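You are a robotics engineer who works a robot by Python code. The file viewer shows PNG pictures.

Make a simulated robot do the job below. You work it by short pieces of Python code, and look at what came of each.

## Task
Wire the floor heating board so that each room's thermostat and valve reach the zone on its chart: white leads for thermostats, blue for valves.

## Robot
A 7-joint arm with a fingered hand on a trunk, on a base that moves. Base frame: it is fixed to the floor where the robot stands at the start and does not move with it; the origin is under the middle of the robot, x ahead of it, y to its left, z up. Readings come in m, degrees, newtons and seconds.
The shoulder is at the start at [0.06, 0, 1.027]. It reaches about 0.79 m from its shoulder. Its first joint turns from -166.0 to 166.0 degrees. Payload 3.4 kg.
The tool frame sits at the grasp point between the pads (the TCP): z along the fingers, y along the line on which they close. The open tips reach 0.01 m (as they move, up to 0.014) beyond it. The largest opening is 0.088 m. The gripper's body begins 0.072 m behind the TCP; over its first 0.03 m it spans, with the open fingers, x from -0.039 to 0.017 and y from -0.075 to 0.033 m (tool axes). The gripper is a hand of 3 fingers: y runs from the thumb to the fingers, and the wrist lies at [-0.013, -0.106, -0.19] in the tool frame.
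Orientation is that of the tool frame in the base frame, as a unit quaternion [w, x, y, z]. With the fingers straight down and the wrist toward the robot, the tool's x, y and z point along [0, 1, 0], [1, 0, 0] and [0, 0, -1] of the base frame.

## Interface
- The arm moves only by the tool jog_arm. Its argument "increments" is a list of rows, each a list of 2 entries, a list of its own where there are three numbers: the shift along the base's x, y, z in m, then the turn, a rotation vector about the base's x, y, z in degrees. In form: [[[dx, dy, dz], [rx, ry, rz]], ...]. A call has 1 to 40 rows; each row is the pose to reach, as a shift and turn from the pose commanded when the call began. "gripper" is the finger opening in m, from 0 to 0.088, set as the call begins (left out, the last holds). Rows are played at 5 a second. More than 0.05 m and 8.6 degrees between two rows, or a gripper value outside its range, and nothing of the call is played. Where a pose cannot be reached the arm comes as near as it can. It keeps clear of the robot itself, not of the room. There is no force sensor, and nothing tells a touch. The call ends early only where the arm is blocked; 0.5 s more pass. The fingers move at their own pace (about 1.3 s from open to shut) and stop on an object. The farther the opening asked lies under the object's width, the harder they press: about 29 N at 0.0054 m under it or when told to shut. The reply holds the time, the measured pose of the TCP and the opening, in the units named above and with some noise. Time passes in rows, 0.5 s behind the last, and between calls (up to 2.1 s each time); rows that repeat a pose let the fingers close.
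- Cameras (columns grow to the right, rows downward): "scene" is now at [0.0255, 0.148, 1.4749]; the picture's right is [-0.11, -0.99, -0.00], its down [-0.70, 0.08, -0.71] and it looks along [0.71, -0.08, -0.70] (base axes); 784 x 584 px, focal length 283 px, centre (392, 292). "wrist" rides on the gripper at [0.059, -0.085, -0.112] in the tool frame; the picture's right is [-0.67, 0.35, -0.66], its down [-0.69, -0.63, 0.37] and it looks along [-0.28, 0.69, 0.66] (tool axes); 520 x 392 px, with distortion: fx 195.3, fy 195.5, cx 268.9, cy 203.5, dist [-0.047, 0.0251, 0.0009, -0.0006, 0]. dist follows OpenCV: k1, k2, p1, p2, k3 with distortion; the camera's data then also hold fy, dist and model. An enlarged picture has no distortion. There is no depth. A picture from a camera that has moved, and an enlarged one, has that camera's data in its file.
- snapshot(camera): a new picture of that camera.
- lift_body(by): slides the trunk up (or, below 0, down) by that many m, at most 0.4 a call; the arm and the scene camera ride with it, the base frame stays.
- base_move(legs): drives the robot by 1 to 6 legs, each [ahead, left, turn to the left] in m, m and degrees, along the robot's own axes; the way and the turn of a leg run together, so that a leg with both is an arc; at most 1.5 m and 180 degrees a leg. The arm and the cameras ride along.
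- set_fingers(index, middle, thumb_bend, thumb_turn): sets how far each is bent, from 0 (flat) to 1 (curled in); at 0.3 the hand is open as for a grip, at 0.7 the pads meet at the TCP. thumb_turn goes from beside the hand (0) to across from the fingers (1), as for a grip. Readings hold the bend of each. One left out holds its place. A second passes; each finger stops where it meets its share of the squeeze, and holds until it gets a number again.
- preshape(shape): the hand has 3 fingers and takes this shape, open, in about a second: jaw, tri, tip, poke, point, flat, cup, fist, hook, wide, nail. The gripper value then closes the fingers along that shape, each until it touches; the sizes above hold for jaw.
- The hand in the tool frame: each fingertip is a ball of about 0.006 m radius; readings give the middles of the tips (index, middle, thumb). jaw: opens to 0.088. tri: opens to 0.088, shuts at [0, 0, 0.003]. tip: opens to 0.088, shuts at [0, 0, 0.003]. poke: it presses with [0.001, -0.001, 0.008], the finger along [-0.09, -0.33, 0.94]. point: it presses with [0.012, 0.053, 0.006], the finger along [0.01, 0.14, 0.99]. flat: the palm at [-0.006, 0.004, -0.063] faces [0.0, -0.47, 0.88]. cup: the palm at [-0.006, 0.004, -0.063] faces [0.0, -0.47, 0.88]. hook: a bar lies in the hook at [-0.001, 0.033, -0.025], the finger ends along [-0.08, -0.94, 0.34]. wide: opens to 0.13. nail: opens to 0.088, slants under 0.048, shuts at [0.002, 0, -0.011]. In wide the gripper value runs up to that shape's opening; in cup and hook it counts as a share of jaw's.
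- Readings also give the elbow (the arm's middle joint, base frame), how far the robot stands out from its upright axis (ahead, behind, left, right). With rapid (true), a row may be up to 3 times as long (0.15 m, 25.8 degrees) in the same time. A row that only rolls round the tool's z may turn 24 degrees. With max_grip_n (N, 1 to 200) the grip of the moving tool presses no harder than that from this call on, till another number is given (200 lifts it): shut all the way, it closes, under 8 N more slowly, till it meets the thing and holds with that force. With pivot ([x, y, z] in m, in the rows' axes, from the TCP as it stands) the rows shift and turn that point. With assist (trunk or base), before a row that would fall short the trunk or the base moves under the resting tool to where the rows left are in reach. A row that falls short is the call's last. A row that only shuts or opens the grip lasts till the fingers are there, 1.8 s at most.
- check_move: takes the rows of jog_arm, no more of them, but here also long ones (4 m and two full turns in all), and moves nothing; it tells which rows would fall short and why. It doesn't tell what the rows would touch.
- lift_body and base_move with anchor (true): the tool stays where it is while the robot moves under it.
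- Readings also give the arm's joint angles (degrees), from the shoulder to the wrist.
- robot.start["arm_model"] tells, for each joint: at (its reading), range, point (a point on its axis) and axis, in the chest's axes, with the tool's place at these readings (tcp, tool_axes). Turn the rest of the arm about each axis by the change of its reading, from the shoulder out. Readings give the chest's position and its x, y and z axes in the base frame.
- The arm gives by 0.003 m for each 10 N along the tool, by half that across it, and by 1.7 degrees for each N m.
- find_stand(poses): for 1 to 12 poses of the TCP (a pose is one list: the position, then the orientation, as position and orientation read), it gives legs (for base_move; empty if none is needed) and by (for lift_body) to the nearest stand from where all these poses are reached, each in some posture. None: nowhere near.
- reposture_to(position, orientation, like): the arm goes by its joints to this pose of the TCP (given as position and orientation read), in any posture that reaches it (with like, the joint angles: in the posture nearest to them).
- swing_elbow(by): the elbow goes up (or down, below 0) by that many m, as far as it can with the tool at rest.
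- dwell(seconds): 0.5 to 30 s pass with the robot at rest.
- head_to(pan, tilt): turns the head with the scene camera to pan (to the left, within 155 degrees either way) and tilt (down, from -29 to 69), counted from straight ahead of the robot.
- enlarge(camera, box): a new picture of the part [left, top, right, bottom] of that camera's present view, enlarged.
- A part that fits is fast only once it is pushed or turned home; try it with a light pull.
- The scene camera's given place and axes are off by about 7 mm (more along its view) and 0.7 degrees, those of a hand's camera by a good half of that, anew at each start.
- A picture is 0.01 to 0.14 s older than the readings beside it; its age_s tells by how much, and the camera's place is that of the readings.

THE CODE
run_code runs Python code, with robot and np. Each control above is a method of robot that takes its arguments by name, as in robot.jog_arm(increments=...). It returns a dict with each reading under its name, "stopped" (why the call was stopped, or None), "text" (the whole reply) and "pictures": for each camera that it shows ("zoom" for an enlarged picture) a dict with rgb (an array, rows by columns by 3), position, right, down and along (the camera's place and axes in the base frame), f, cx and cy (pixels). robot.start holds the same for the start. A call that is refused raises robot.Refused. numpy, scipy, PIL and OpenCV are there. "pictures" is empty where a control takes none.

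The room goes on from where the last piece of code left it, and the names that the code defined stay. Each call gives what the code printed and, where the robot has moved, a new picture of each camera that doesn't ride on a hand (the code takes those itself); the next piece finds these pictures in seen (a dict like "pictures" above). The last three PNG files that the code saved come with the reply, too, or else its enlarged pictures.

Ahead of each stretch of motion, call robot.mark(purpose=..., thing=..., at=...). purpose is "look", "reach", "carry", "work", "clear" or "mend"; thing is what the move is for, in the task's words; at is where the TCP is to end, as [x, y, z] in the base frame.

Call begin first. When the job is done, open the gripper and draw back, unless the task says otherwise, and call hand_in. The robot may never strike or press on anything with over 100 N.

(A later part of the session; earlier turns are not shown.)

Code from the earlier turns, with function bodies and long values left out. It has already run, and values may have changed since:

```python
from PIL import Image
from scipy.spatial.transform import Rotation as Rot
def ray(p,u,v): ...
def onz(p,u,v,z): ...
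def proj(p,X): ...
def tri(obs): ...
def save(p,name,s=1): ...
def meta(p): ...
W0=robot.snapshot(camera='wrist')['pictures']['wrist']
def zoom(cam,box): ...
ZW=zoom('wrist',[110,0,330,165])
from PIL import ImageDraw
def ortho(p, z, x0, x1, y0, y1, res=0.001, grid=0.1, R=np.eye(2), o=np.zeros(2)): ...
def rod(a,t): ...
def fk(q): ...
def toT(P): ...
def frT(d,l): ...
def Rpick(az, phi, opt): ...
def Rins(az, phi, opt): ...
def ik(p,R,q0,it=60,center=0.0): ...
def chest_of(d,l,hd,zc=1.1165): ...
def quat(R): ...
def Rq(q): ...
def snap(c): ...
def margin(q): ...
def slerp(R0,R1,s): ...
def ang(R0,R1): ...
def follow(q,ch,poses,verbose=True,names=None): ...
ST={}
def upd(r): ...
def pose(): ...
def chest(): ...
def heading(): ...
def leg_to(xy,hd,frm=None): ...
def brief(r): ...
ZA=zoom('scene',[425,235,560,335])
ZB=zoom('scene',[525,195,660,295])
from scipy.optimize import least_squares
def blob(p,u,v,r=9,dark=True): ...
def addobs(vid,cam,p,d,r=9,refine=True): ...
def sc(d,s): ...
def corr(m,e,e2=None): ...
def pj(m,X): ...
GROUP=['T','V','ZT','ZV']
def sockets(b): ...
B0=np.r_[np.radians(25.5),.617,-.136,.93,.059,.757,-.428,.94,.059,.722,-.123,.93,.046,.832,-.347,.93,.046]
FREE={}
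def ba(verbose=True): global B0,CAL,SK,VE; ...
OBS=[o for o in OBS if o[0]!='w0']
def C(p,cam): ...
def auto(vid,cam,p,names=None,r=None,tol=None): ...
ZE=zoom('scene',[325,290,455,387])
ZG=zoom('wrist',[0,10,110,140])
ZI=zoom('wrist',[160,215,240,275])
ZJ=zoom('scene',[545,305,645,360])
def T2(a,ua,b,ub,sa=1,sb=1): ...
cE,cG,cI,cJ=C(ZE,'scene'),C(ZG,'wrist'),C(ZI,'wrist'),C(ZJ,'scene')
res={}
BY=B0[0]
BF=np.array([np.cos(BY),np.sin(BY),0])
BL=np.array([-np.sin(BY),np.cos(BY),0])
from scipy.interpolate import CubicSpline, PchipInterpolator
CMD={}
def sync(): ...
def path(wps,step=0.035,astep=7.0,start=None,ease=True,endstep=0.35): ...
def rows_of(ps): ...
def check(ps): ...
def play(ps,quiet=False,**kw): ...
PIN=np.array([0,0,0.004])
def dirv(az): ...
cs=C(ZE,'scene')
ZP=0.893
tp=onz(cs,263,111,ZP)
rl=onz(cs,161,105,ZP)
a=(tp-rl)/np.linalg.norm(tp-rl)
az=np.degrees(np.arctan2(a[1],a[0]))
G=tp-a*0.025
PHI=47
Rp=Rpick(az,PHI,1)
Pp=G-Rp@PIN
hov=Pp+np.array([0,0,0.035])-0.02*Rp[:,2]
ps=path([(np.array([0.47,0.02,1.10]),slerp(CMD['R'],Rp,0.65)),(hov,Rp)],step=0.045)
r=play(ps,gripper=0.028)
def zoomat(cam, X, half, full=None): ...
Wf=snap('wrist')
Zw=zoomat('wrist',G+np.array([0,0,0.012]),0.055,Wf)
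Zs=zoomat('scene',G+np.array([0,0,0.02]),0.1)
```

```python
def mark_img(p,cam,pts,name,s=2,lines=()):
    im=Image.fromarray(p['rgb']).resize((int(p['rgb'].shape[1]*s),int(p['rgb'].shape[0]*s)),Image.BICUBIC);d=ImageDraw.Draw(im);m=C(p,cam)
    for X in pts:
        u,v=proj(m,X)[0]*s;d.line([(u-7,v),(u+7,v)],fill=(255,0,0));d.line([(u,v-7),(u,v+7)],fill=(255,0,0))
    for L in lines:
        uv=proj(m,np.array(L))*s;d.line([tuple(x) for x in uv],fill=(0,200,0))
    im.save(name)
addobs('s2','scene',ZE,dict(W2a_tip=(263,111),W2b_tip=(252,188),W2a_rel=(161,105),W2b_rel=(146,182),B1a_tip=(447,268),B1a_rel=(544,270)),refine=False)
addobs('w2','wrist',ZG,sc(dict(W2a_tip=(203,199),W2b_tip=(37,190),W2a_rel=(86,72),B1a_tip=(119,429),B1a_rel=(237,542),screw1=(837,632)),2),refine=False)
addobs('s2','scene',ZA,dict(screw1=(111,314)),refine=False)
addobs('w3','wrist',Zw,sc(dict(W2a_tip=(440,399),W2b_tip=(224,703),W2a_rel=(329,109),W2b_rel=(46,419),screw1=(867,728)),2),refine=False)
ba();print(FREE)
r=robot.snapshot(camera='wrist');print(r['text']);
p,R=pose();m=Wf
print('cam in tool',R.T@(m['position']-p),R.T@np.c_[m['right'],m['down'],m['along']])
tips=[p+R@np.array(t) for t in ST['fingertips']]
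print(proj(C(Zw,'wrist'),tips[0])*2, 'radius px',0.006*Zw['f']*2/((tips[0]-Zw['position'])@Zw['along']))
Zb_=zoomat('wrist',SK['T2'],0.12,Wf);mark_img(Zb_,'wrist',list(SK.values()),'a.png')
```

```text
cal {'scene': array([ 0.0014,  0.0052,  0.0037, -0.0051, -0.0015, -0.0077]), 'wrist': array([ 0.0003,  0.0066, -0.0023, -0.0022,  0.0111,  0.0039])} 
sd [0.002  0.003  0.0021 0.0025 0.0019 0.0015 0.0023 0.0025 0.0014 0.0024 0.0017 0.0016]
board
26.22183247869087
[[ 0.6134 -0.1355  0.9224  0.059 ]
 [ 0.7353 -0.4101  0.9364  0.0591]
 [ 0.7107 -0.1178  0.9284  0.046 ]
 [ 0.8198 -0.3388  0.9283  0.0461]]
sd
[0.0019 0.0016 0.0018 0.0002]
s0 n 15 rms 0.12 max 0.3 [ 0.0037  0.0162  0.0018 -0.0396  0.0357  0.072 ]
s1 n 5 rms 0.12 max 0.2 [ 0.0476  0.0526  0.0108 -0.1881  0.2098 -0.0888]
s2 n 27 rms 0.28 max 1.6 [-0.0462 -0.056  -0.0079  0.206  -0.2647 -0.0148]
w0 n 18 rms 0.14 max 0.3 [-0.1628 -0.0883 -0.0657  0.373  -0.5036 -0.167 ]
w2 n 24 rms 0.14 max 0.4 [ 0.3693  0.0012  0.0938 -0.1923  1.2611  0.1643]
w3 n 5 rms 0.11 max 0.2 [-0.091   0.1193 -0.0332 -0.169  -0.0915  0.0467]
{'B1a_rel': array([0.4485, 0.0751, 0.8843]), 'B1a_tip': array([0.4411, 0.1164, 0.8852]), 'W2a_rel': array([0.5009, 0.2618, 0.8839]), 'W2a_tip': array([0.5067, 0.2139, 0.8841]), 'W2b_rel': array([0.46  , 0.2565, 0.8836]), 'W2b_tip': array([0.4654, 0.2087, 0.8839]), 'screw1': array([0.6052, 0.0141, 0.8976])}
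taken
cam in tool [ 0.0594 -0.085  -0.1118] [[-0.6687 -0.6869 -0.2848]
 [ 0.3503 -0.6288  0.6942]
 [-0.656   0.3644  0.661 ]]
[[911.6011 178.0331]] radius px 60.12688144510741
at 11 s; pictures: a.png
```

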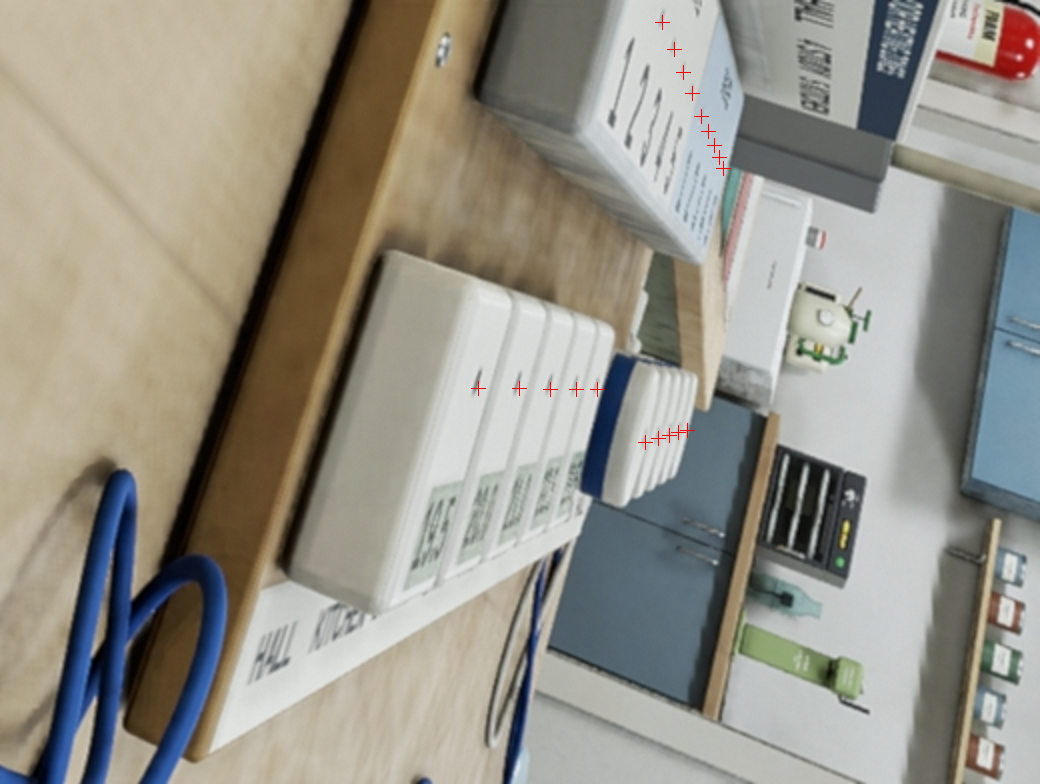

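```python
from scipy.ndimage import map_coordinates, gaussian_filter
def edge_circle(p,c,r,angs,w=8):
    g=gaussian_filter(p['rgb'].astype(float),(0.7,0.7,0));pts=[]
    for t in np.radians(angs):
        d=np.array([np.cos(t),np.sin(t)]);s=np.arange(r-w,r+w,0.2);xy=c+np.outer(s,d)-0.5
        v=np.stack([map_coordinates(g[...,k],[xy[:,1],xy[:,0]],order=1) for k in range(3)],1)
        gr=np.linalg.norm(np.gradient(gaussian_filter(v,(3,0)),axis=0),axis=1);pts.append(c+d*s[np.argmax(gr)])
    pts=np.array(pts);f=least_squares(lambda x:np.linalg.norm(pts-x[:2],axis=1)-x[2],np.r_[c,r],loss='soft_l1',f_scale=0.3)
    return f.x,np.abs(f.fun).max(),pts
Zt=zoomat('wrist',tips[0],0.03,Wf);m=C(Zt,'wrist')
c0=np.array([890,173])/2;X=Zw['position']+ray(Zw,*c0)[1]*0.16;c=proj(Zt,X)[0];rr=27*Zt['f']/Zw['f']
x,e,pts=edge_circle(Zt,c,rr,np.arange(60,215,8));print(x,e,Zt['f'])
dep=(tips[0]-m['position'])@m['along'];print('radius mm',x[2]*dep/Zt['f']*1000,'uncorrected proj',proj(Zt,tips[0]),'corrected',proj(m,tips[0]))
im=Image.fromarray(Zt['rgb']).resize((1040,784),Image.BICUBIC);d=ImageDraw.Draw(im)
for q in pts: d.ellipse([*(2*q-2),*(2*q+2)],fill=(255,0,0))
for q,col in [(x[:2],(255,0,0)),(proj(Zt,tips[0])[0],(0,0,255)),(proj(m,tips[0])[0],(0,200,0))]: d.ellipse([*(2*q-4),*(2*q+4)],fill=col)
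im.save('a.png')
```

```text
[242.1299 193.5089  48.2737] 0.7095455287381824 1441.1
radius mm 5.608611809648243 uncorrected proj [[278.0004 259.8512]] corrected [[259.9879 197.8133]]
at 11 s; pictures: a.png
```

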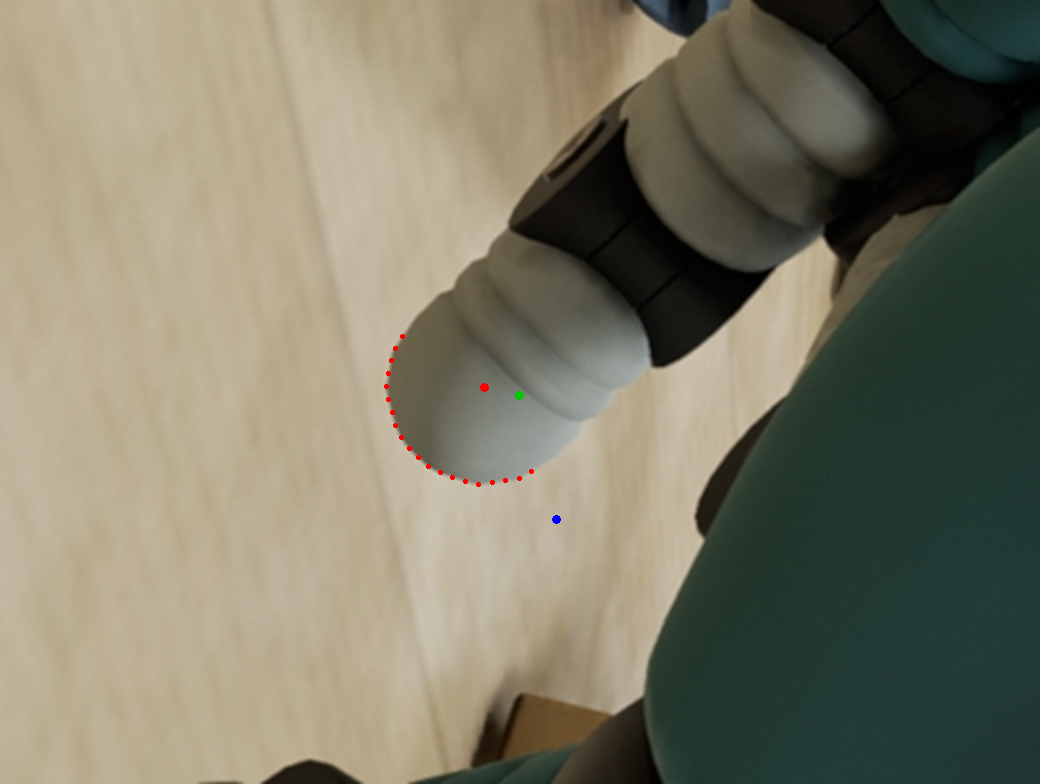

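```python
KNOWN={}
_sockets=sockets
def sockets(b):
    o=_sockets(b);o.update(KNOWN);return o
KNOWN['idx1']=tips[0];OBS.append(('w3t','wrist',meta(Zt),'idx1',x[0],x[1]))
SOCK=[g+str(i) for g in GROUP for i in range(1,6)]
Zk=zoomat('wrist',SK['T2'],0.06,Wf)
ba(False)
print(auto('w3','wrist',Zk,['T1','T2'],r=9,tol=7))
ba();print(FREE)
mark_img(Zk,'wrist',[SK[n] for n in SOCK],'a.png');save(Zk,'b.png',2)
```

```text
['T1', 'T2']
cal {'scene': array([ 0.0013,  0.0039,  0.0029, -0.0052, -0.0009, -0.0071]), 'wrist': array([ 0.0026,  0.0071, -0.003 , -0.0021,  0.0095,  0.0046])} 
sd [0.0015 0.0019 0.0011 0.0023 0.0016 0.0012 0.0004 0.0005 0.0011 0.0018 0.0013 0.0009]
board
26.15678091837441
[[ 0.6142 -0.1362  0.9232  0.0591]
 [ 0.7363 -0.4114  0.937   0.0592]
 [ 0.7115 -0.1185  0.9293  0.0461]
 [ 0.8207 -0.3399  0.929   0.0461]]
sd
[0.0008 0.0009 0.0006 0.0001]
s0 n 15 rms 0.12 max 0.3 [-0.0348  0.0055  0.0044 -0.0025 -0.0639  0.0934]
s1 n 5 rms 0.12 max 0.2 [ 0.0558  0.0501  0.0156 -0.1791  0.2606 -0.0895]
s2 n 27 rms 0.31 max 1.8 [-0.0158 -0.0443 -0.0161  0.1543 -0.1893 -0.0337]
w0 n 18 rms 0.14 max 0.3 [-0.1818 -0.0911 -0.0711  0.4436 -0.4512 -0.2558]
w2 n 24 rms 0.14 max 0.4 [ 0.4817 -0.022   0.0968 -0.123   1.4305  0.181 ]
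w3 n 7 rms 0.16 max 0.4 [-0.1235  0.1415 -0.0322 -0.2862 -0.1574  0.1141]
w3t n 1 rms 0.01 max 0.0 [ 0.0349  0.0087 -0.0001 -0.0058  0.0233 -0.0014]
{'B1a_rel': array([0.4488, 0.0748, 0.8856]), 'B1a_tip': array([0.4414, 0.1161, 0.8866]), 'W2a_rel': array([0.5012, 0.2614, 0.8857]), 'W2a_tip': array([0.507 , 0.2134, 0.8858]), 'W2b_rel': array([0.4602, 0.2561, 0.8853]), 'W2b_tip': array([0.4655, 0.2082, 0.8857]), 'screw1': array([0.6054, 0.0136, 0.8991])}
at 11 s; pictures: a.png, b.png
```

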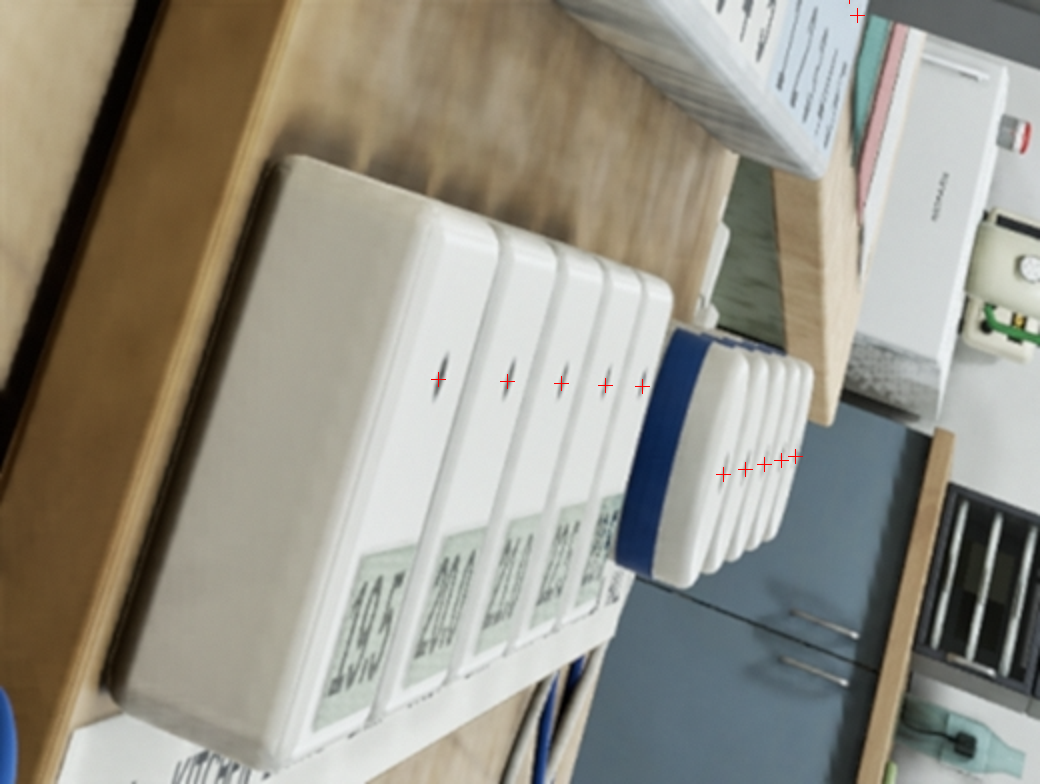

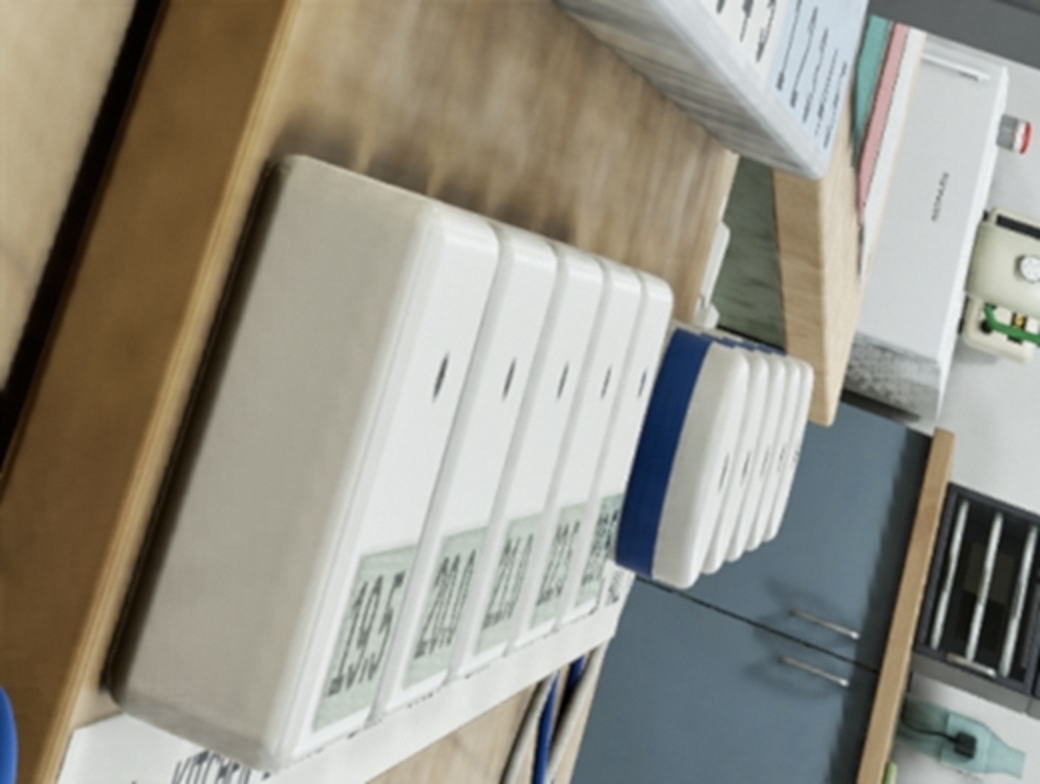

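```python
ms=[meta(snap('wrist')) for i in range(3)];print([m['position'] for m in ms],[m['along'] for m in ms])
ZP=0.8857
def orth(M): U,_,Vt=np.linalg.svd(M);return U@Vt
# camera in tool frame, from start and this pose
def camtool(m,p,R): return R.T@(m['position']-p),R.T@orth(np.c_[m['right'],m['down'],m['along']])
print(camtool(W0,np.array(robot.start['position']),Rq(robot.start['orientation'])))
print(camtool(Wf,*pose()))
tp,rl=FREE['W2a_tip'],FREE['W2a_rel'];a=tp-rl;a[2]=0;a/=np.linalg.norm(a);az=np.degrees(np.arctan2(a[1],a[0]))
PIN=np.array([0.0003,0,0.003])
G=tp-a*0.026;G[2]=ZP+0.001
Rp=Rpick(az,PHI,1);Pp=G-Rp@PIN;print(G,az,Pp)
sync()
ps=path([(Pp+np.array([0,0,0.018]),Rp),(Pp,Rp)],step=0.02,endstep=0.2)
r=play(ps)
Wf=snap('wrist');Zw=zoomat('wrist',G,0.04,Wf);mark_img(Zw,'wrist',[tp,rl,G],'a.png')
```

```text
[array([0.3966, 0.3666, 0.9869]), array([0.3966, 0.3666, 0.9869]), array([0.3966, 0.3666, 0.9869])] [array([ 0.7688, -0.5711, -0.2875]), array([ 0.7688, -0.5711, -0.2875]), array([ 0.7688, -0.5711, -0.2875])]
(array([ 0.0587, -0.0862, -0.1116]), array([[-0.6692, -0.6857, -0.2865],
       [ 0.3486, -0.6302,  0.6938],
       [-0.6563,  0.3644,  0.6607]]))
(array([ 0.0594, -0.085 , -0.1118]), array([[-0.6686, -0.6869, -0.2848],
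       [ 0.3503, -0.6288,  0.6942],
       [-0.6559,  0.3644,  0.661 ]]))
[0.5039 0.2393 0.8867] -83.10813999853904 [0.5037 0.2411 0.8891]
t 12.6 rows 5 stop None pos [0.5054 0.2416 0.8896] err mm [1.7 0.5 0.5] deg 0.1 gap 0.0292 q [-57.9, 54.1, -16.7, 83.4, -46.7, 62.5, 69.8]
at 13 s; pictures: scene, a.png
```

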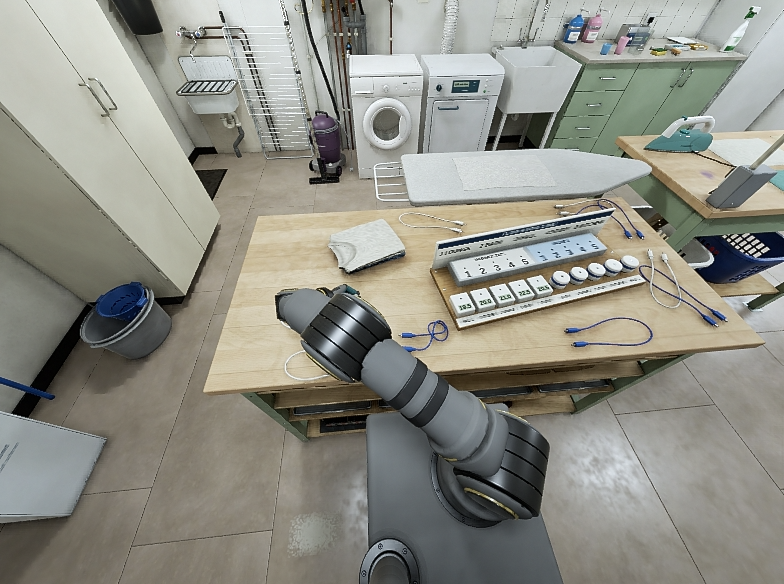

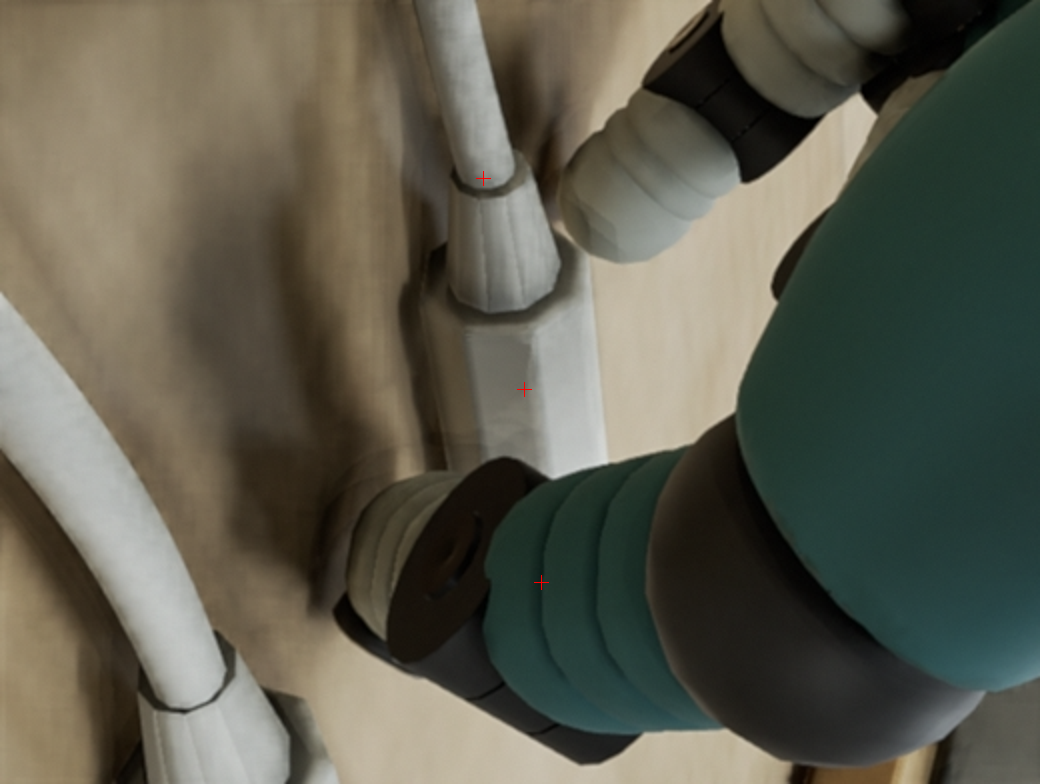

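```python
print(camtool(Wf,*pose()))
addobs('w4','wrist',Zw,sc(dict(W2a_rel=(489,171)),2),refine=False)
r=play([(CMD['p'],CMD['R'])],gripper=0.0,max_grip_n=22);print(r['text'])
Wf=snap('wrist');Zw=zoomat('wrist',G,0.04,Wf);mark_img(Zw,'wrist',[tp,rl,G],'a.png')
print(camtool(Wf,*pose()))
```

```text
(array([ 0.0604, -0.0851, -0.1124]), array([[-0.668 , -0.6862, -0.2881],
       [ 0.3484, -0.6304,  0.6936],
       [-0.6575,  0.363 ,  0.6602]]))
t 13.5 rows 1 stop None pos [0.5049 0.2421 0.8894] err mm [1.2 1.  0.3] deg 0.1 gap 0.0181 q [-58.0, 54.1, -16.7, 83.3, -46.6, 62.5, 69.9]
time_s: 13.5
position: [0.5049, 0.2421, 0.8894]
orientation: [0.274, 0.617, 0.697, -0.243]
finger_gap: 0.0181
shape: tip
bend: [0.62, 0.93, 0.62, 1.0]
fingertips: [[0.0004, 0.0149, 0.0029], [-0.0074, -0.0026, -0.0403], [0.0002, -0.0149, 0.0023]]
joint angles: [-58.0, 54.1, -16.7, 83.3, -46.6, 62.5, 69.9]
elbow: [0.2399, 0.1567, 1.2334]
joints allow a turn about the tool's z of: [60.0, -130.0]
trunk travel left (down, up): [-0.58, 0.01]
robot x, y, heading: [0.1056, -0.0777, 15.6]
stands out: [0.514, 0.269, 0.389, 0.28]
chest position: [0.1032, -0.0784, 1.1062]
chest axes: [[0.9647, 0.2635, 0.0003], [-0.2635, 0.9647, -0.0012], [-0.0006, 0.0011, 1.0]]
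head pan, tilt: [-5.0, 52.0]
(array([ 0.0601, -0.0852, -0.1124]), array([[-0.6686, -0.6856, -0.288 ],
       [ 0.3475, -0.6304,  0.6941],
       [-0.6575,  0.364 ,  0.6597]]))
at 14 s; pictures: scene, a.png
```

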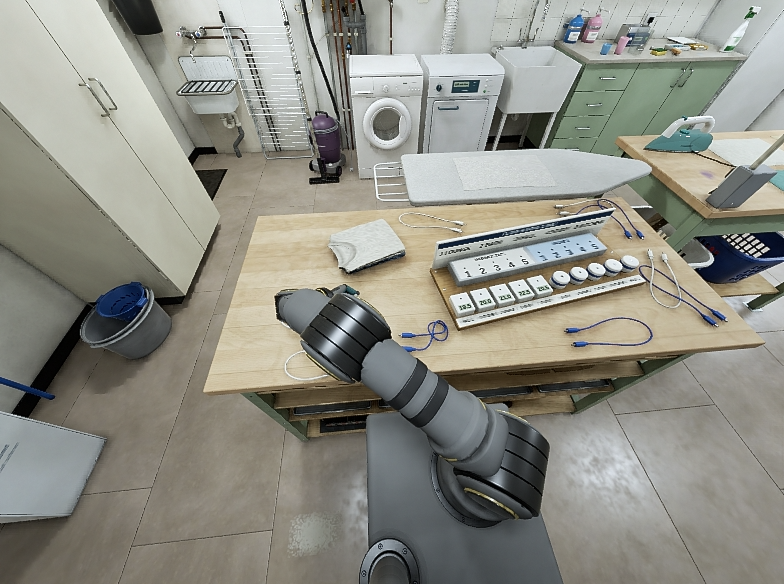

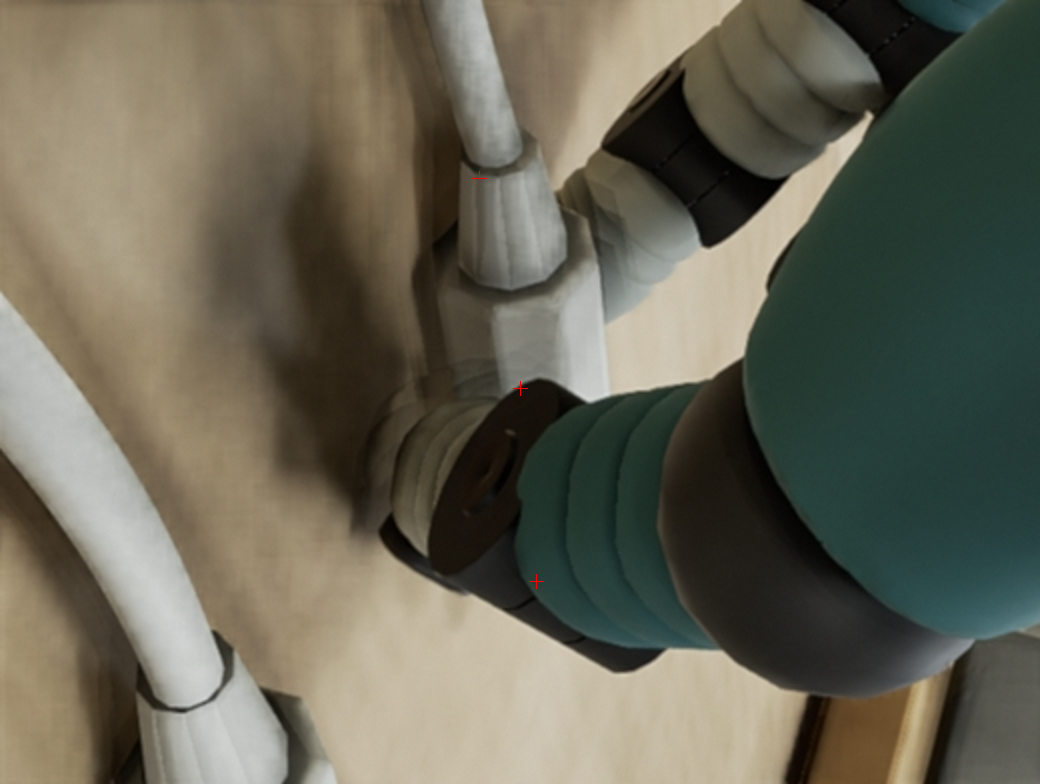

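```python
r=robot.snapshot(camera='wrist');print({k:v for k,v in r.items() if k!='pictures'})
Wf=r['pictures']['wrist'];Zw=zoomat('wrist',G,0.04,Wf);mark_img(Zw,'wrist',[tp,rl,G],'a.png')
print(meta(Wf));print(meta(seen['scene']))
```

```text
{'stopped': None, 'text': 'taken', 'taken': ''}
{'position': array([0.4058, 0.3515, 0.9309]), 'right': array([0.3502, 0.0011, 0.9366]), 'down': array([-0.535 , -0.8207,  0.201 ]), 'along': array([ 0.7689, -0.5715, -0.2869]), 'f': 195.3, 'cx': 268.9, 'cy': 203.5, 'fy': 195.5, 'dist': array([-0.047 ,  0.0251,  0.0009, -0.0006,  0.    ]), 'model': 'radial', 'age_s': 0.035}
{'position': array([0.0824, 0.073 , 1.5432]), 'right': array([ 0.179 , -0.9838,  0.0011]), 'down': array([-0.7754, -0.1418, -0.6154]), 'along': array([ 0.6056,  0.1093, -0.7882]), 'f': 283.2, 'cx': 392.0, 'cy': 292.0, 'age_s': 0.036}
at 14 s; pictures: a.png
```

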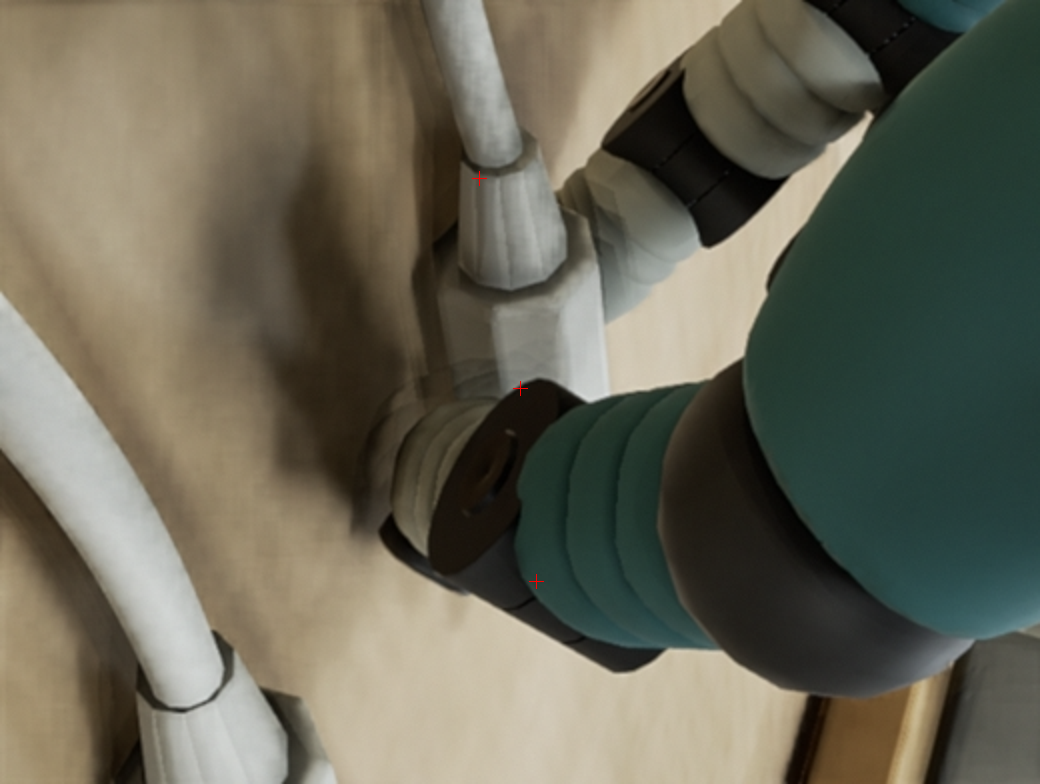

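```python
robot.mark(purpose='carry',thing='white lead, first plug to thermostat socket 1',at=list(map(float,SK['ZT1']+[0,0,0.016])))
sync();p0,R0=CMD['p'].copy(),CMD['R'].copy()
r=play(path([(p0+np.array([0,-0.005,0.03]),R0),(p0+np.array([0.0,-0.03,0.08]),R0)],step=0.025));print(r['fingertips'])
Wf=snap('wrist');p,R=pose();Zw=zoomat('wrist',p,0.04,Wf);save(Zw,'a.png',2);save(Wf,'b.png',1.5)
print(camtool(Wf,*pose()))
```

```text
t 15.9 rows 5 stop None pos [0.5058 0.211  0.9698] err mm [ 0.9 -1.1  0.4] deg 0.0 gap 0.0075 q [-58.8, 38.5, -18.9, 93.7, -48.4, 64.4, 64.6]
[[0.0013, 0.0096, 0.0033], [-0.0062, -0.0021, -0.0488], [-0.0002, -0.0112, 0.0022]]
(array([ 0.0589, -0.0853, -0.1111]), array([[-0.6692, -0.6852, -0.2875],
       [ 0.347 , -0.6303,  0.6945],
       [-0.6571,  0.365 ,  0.6595]]))
at 16 s; pictures: scene, a.png, b.png
```

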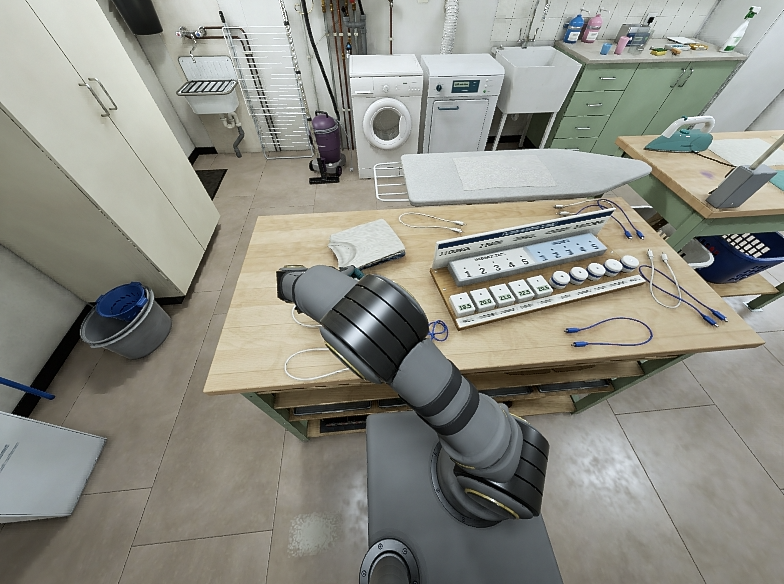

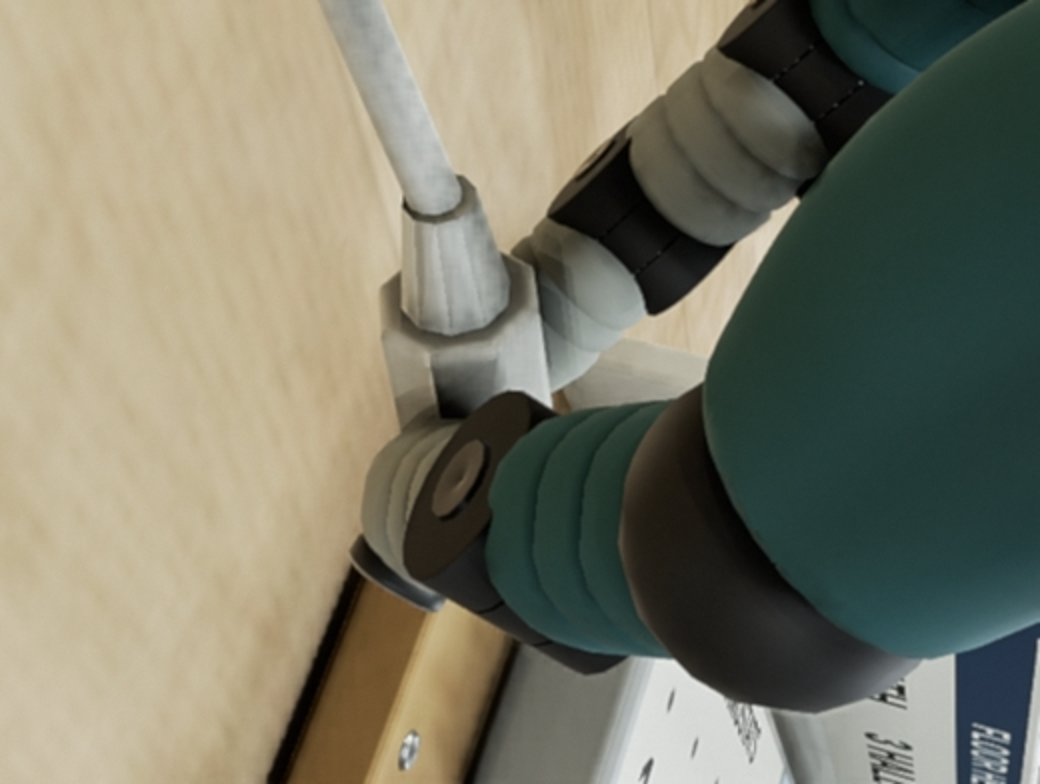

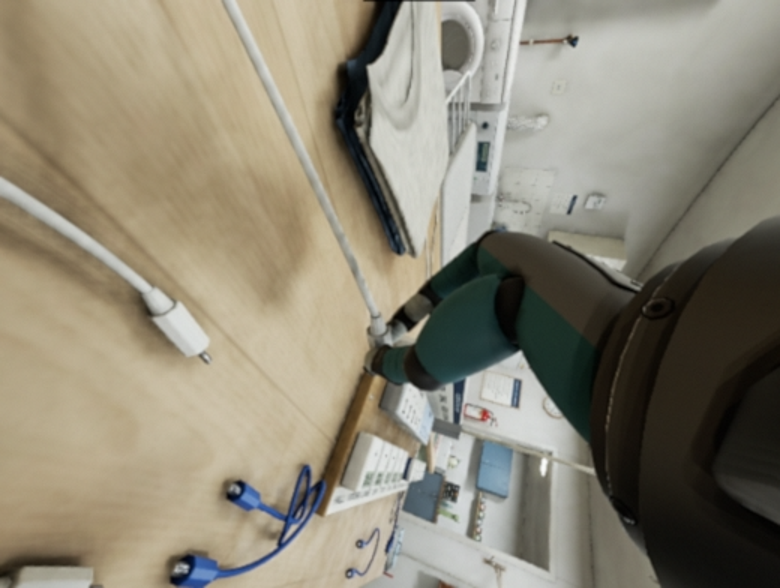

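```python
CT_p=np.array([0.0592,-0.0853,-0.1117]);CT_R=orth(np.array([[-0.6688,-0.6858,-0.287],[0.3485,-0.6301,0.694],[-0.6568,0.3644,0.6603]]))
def toolpose(m):
    R=orth(np.c_[m['right'],m['down'],m['along']])@CT_R.T;return m['position']-R@CT_p,R
def inhand(Zp,u,v,y):
    p,R=toolpose(Zp);o,d=ray(C(Zp,'wrist'),u,v);o=R.T@(o-p);d=R.T@d;return o+d*(y-o[1])/d[1]
e1=inhand(Zw,437/2,197/2,-0.0008);e2=inhand(Zw,457/2,295/2,-0.0008);print(e1,e2,np.linalg.norm(e1-e2),(e2-e1)/np.linalg.norm(e1-e2),np.sin(np.radians(PHI)))
BY=B0[0];BF=np.array([np.cos(BY),np.sin(BY),0]);BL=np.array([-np.sin(BY),np.cos(BY),0]);BAZ=np.degrees(BY);UP=np.array([0,0,1.])
Ri=Rins(BAZ+70,PHI,1);Ph=SK['ZT1']+UP*0.045-Ri@PIN
sync()
ps=path([(SK['ZT1']-0.05*BF+0.10*BL+UP*0.095,slerp(CMD['R'],Ri,0.65)),(Ph,Ri)],step=0.035)
print(len(ps),check(ps));o=follow(np.array(ST['joint angles']),chest(),ps[3::4]+[ps[-1]])
```

```text
[ 0.0181 -0.0008 -0.0105] [ 0.0105 -0.0008 -0.0041] 0.009997282323012635 [-0.7666  0.      0.6422] 0.7313537016191705
15 every row is in reach
fingertips at the last pose, as now bent (base frame): [[0.679, -0.035, 0.974], [0.673, -0.08, 1.004], [0.66, -0.039, 0.974]]
   0 [-52.  11. -25. 118. -51.  42.  66.] err 0.0000 0.0000 m 29 elbow [0.21 0.01 1.36]
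   1 [-33.   1. -35. 125.   5.  16.   5.] err 0.0000 0.0000 m 22 elbow [ 0.2  -0.05  1.37]
   2 [ -2.  23. -32. 111.  81.  48. -64.] err 0.0000 0.0000 m 25 elbow [ 0.29 -0.04  1.33]
   3 [ 12.  43. -27.  94.  91.  65. -63.] err 0.0000 0.0000 m 44 elbow [ 0.36 -0.07  1.28]
at 16 s; pictures: scene
```

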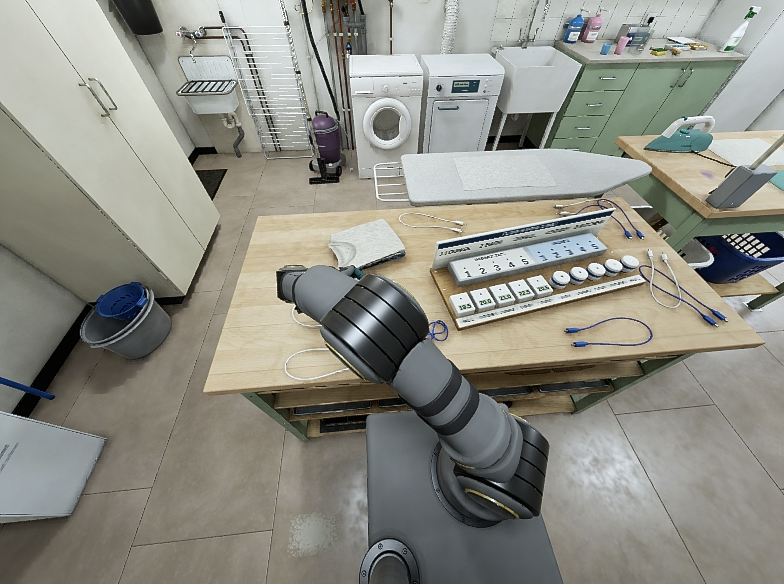

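```python
Ri=Rins(BAZ+70,49,1);Ph=SK['ZT1']+UP*0.045-Ri@PIN
ps=path([(SK['ZT1']-0.05*BF+0.10*BL+UP*0.095,slerp(CMD['R'],Ri,0.65)),(Ph,Ri)],step=0.035)
r=play(ps);print(r['fingertips'])
def look(X,hw=0.045,hs=0.07):
    global Wf,Sf,Zw,Zs
    Wf=snap('wrist');Sf=snap('scene');Zw=zoomat('wrist',X,hw,Wf);Zs=zoomat('scene',X,hs,Sf)
    save(Zw,'a.png',2);save(Zs,'b.png',1.5)
look(SK['ZT1']+UP*0.035);save(Wf,'c.png',1.5)
print(camtool(Wf,*pose()))
```

```text
t 20.3 rows 15 stop None pos [ 0.6702 -0.0402  0.9753] err mm [-1.  -2.  -0.7] deg 0.3 gap 0.0087 q [12.9, 43.6, -26.6, 93.5, 91.8, 66.5, -63.0]
[[0.0013, 0.0096, 0.0033], [-0.0062, -0.0021, -0.0488], [0.0009, -0.0113, 0.002]]
(array([ 0.0593, -0.085 , -0.1121]), array([[-0.6709, -0.6844, -0.2855],
       [ 0.3485, -0.6308,  0.6933],
       [-0.6545,  0.3656,  0.6617]]))
at 21 s; pictures: scene, a.png, b.png, c.png
```

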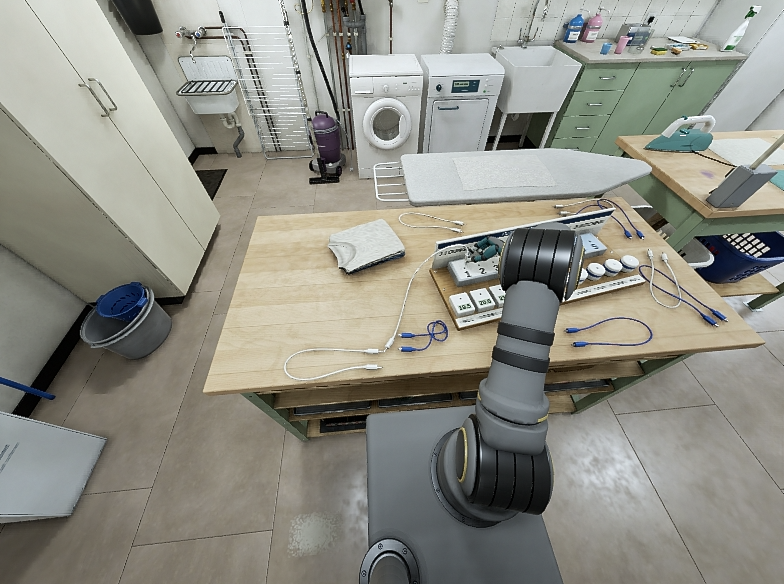

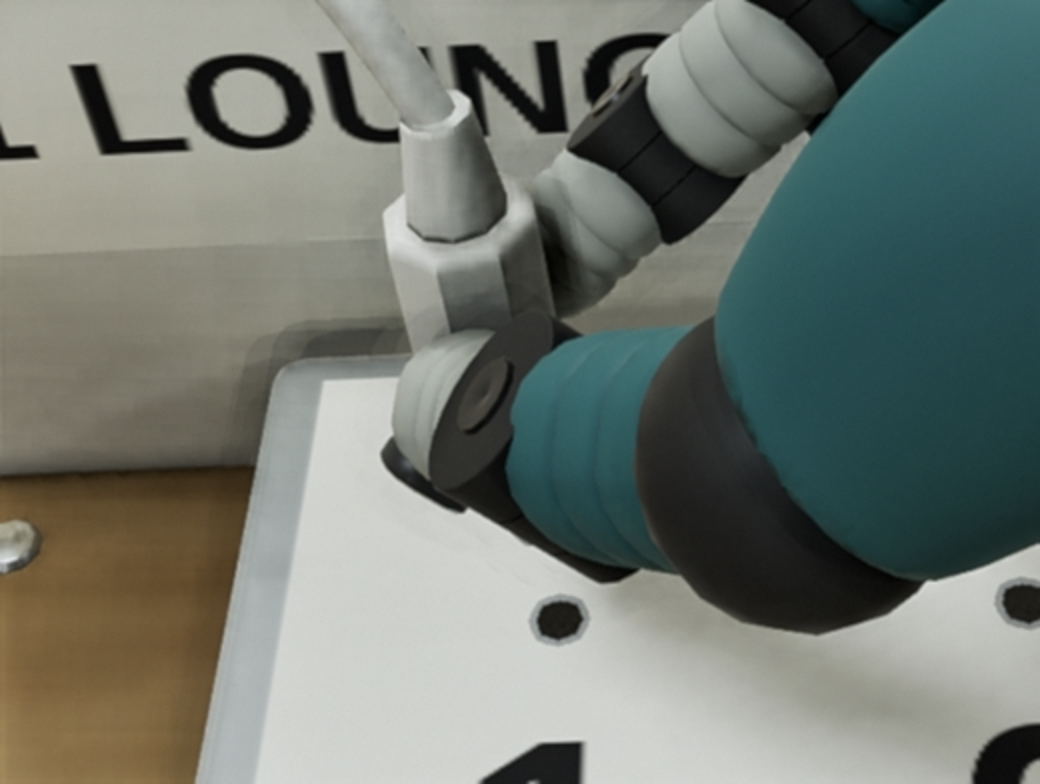

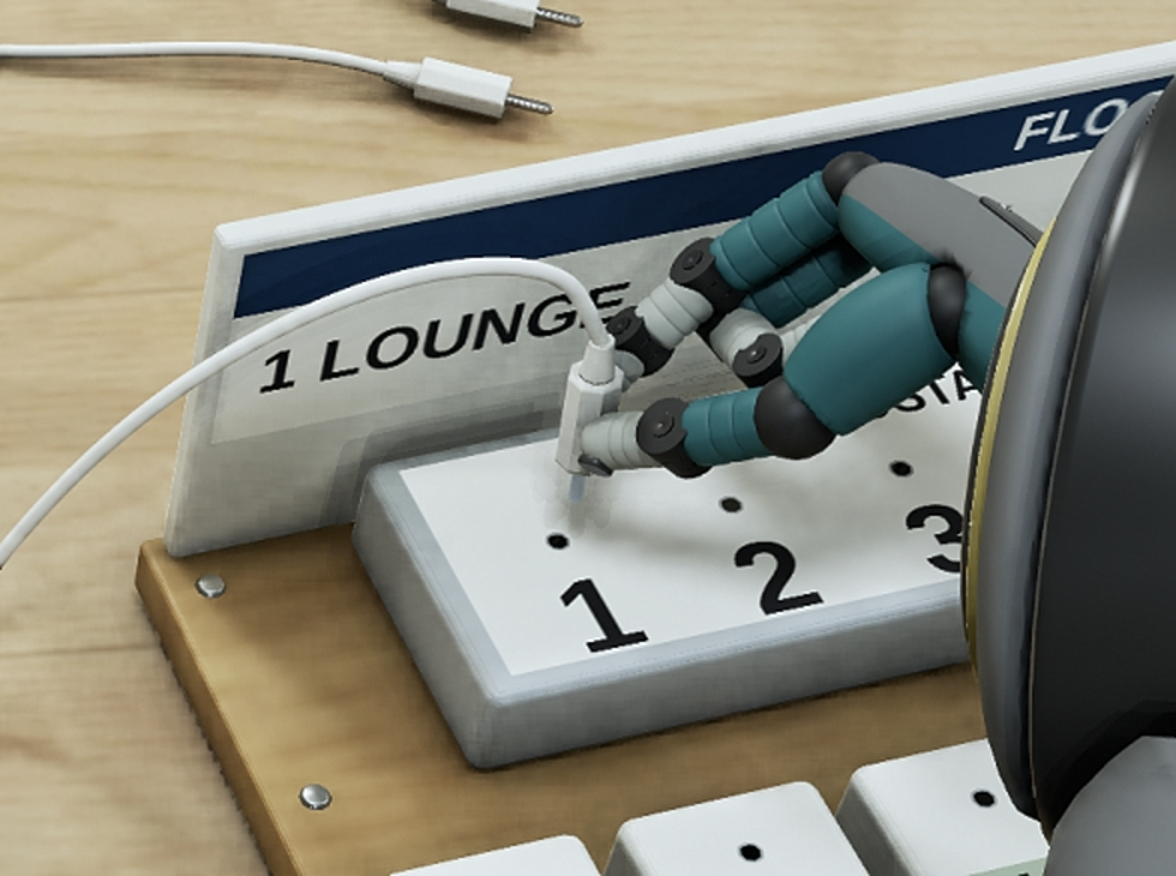

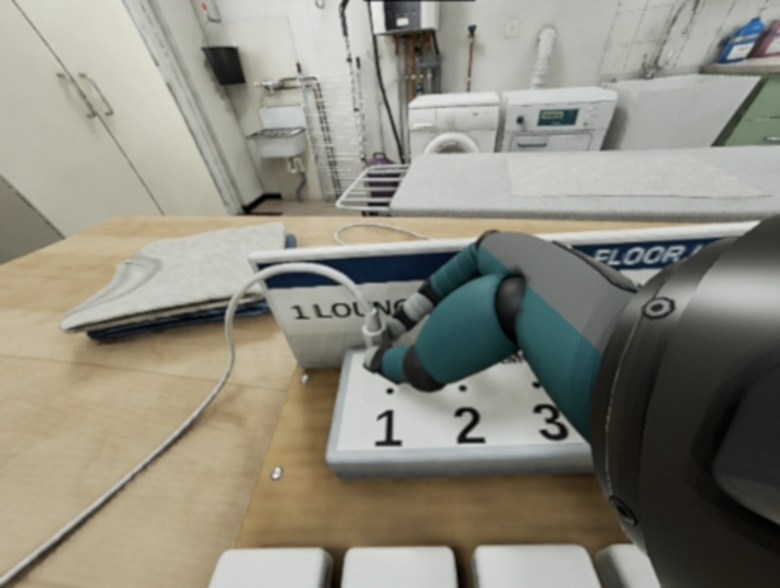

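```python
Zw2=zoomat('wrist',SK['ZT2'],0.09,Wf)
print(auto('w5','wrist',Zw2,['ZT1','ZT2'],tol=8),auto('s5','scene',Zs,['ZT1','ZT2','ZT3','T1','T2','T3'],tol=5))
ba()
def crop(p,c,half,s,name,pts=(),lines=()):
    # crop round pixel c, upsample by s; returns origin
    x0,y0=int(c[0]-half),int(c[1]-half)
    im=Image.fromarray(p['rgb']).crop((x0,y0,x0+2*half,y0+2*half)).resize((2*half*s,2*half*s),Image.BICUBIC);d=ImageDraw.Draw(im)
    for q in pts:
        u,v=(np.array(q)-[x0,y0])*s;d.line([(u-6,v),(u+6,v)],fill=(255,0,0));d.line([(u,v-6),(u,v+6)],fill=(255,0,0))
    for L in lines: d.line([tuple(x) for x in (np.array(L)-[x0,y0])*s],fill=(0,220,0))
    if name: im.save(name)
    return (x0,y0,s),im
print(Zs['f'],Zw['f'])
print(crop(Zs,(390,290),90,5,'a.png')[0]);print(crop(Zw,(245,130),110,4,'b.png')[0])
```

```text
['ZT1', 'ZT2'] ['ZT1', 'ZT2', 'ZT3', 'T2', 'T3']
cal {'scene': array([ 0.0004,  0.0034,  0.0031, -0.0062, -0.0002, -0.0067]), 'wrist': array([ 0.0025,  0.0069, -0.0031, -0.0028,  0.0091,  0.0049])} 
sd [0.0013 0.0018 0.001  0.0021 0.0015 0.001  0.0005 0.0004 0.0009 0.0013 0.0013 0.0009]
board
26.107806728600263
[[ 0.6138 -0.1359  0.923   0.0591]
 [ 0.7356 -0.4112  0.9368  0.0592]
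 [ 0.7111 -0.1183  0.9291  0.046 ]
 [ 0.82   -0.3397  0.9287  0.0461]]
sd
[0.0007 0.0005 0.0005 0.0001]
s0 n 15 rms 0.13 max 0.3 [-0.013   0.0281 -0.0124 -0.0256  0.0597  0.0839]
s1 n 5 rms 0.15 max 0.3 [ 0.0907  0.0983  0.0229 -0.3857  0.4665 -0.1941]
s2 n 27 rms 0.33 max 2.1 [-0.0007 -0.0577 -0.0174  0.1623 -0.2008  0.1478]
s5 n 5 rms 0.08 max 0.2 [-0.0737 -0.0556  0.011   0.1725 -0.2596 -0.0713]
w0 n 18 rms 0.15 max 0.4 [-0.2366 -0.0873 -0.0942  0.4723 -0.5801 -0.3248]
w2 n 24 rms 0.14 max 0.3 [ 0.3565 -0.045   0.1449 -0.1584  1.3243  0.2991]
w3 n 7 rms 0.16 max 0.4 [-0.0751  0.0389 -0.0447 -0.2331 -0.1191  0.1305]
w3t n 1 rms 0.06 max 0.1 [ 0.1943  0.1006 -0.0033 -0.0644  0.1117 -0.0073]
w4 n 1 rms 0.12 max 0.1 [-0.2264  0.386  -0.0253 -0.1369 -0.1035 -0.007 ]
w5 n 2 rms 0.23 max 0.3 [ 0.0675 -0.3087  0.0227  0.1683  0.0427 -0.0451]
2265.9 932.1
(300, 200, 5)
(135, 20, 4)
at 21 s; pictures: a.png, b.png
```

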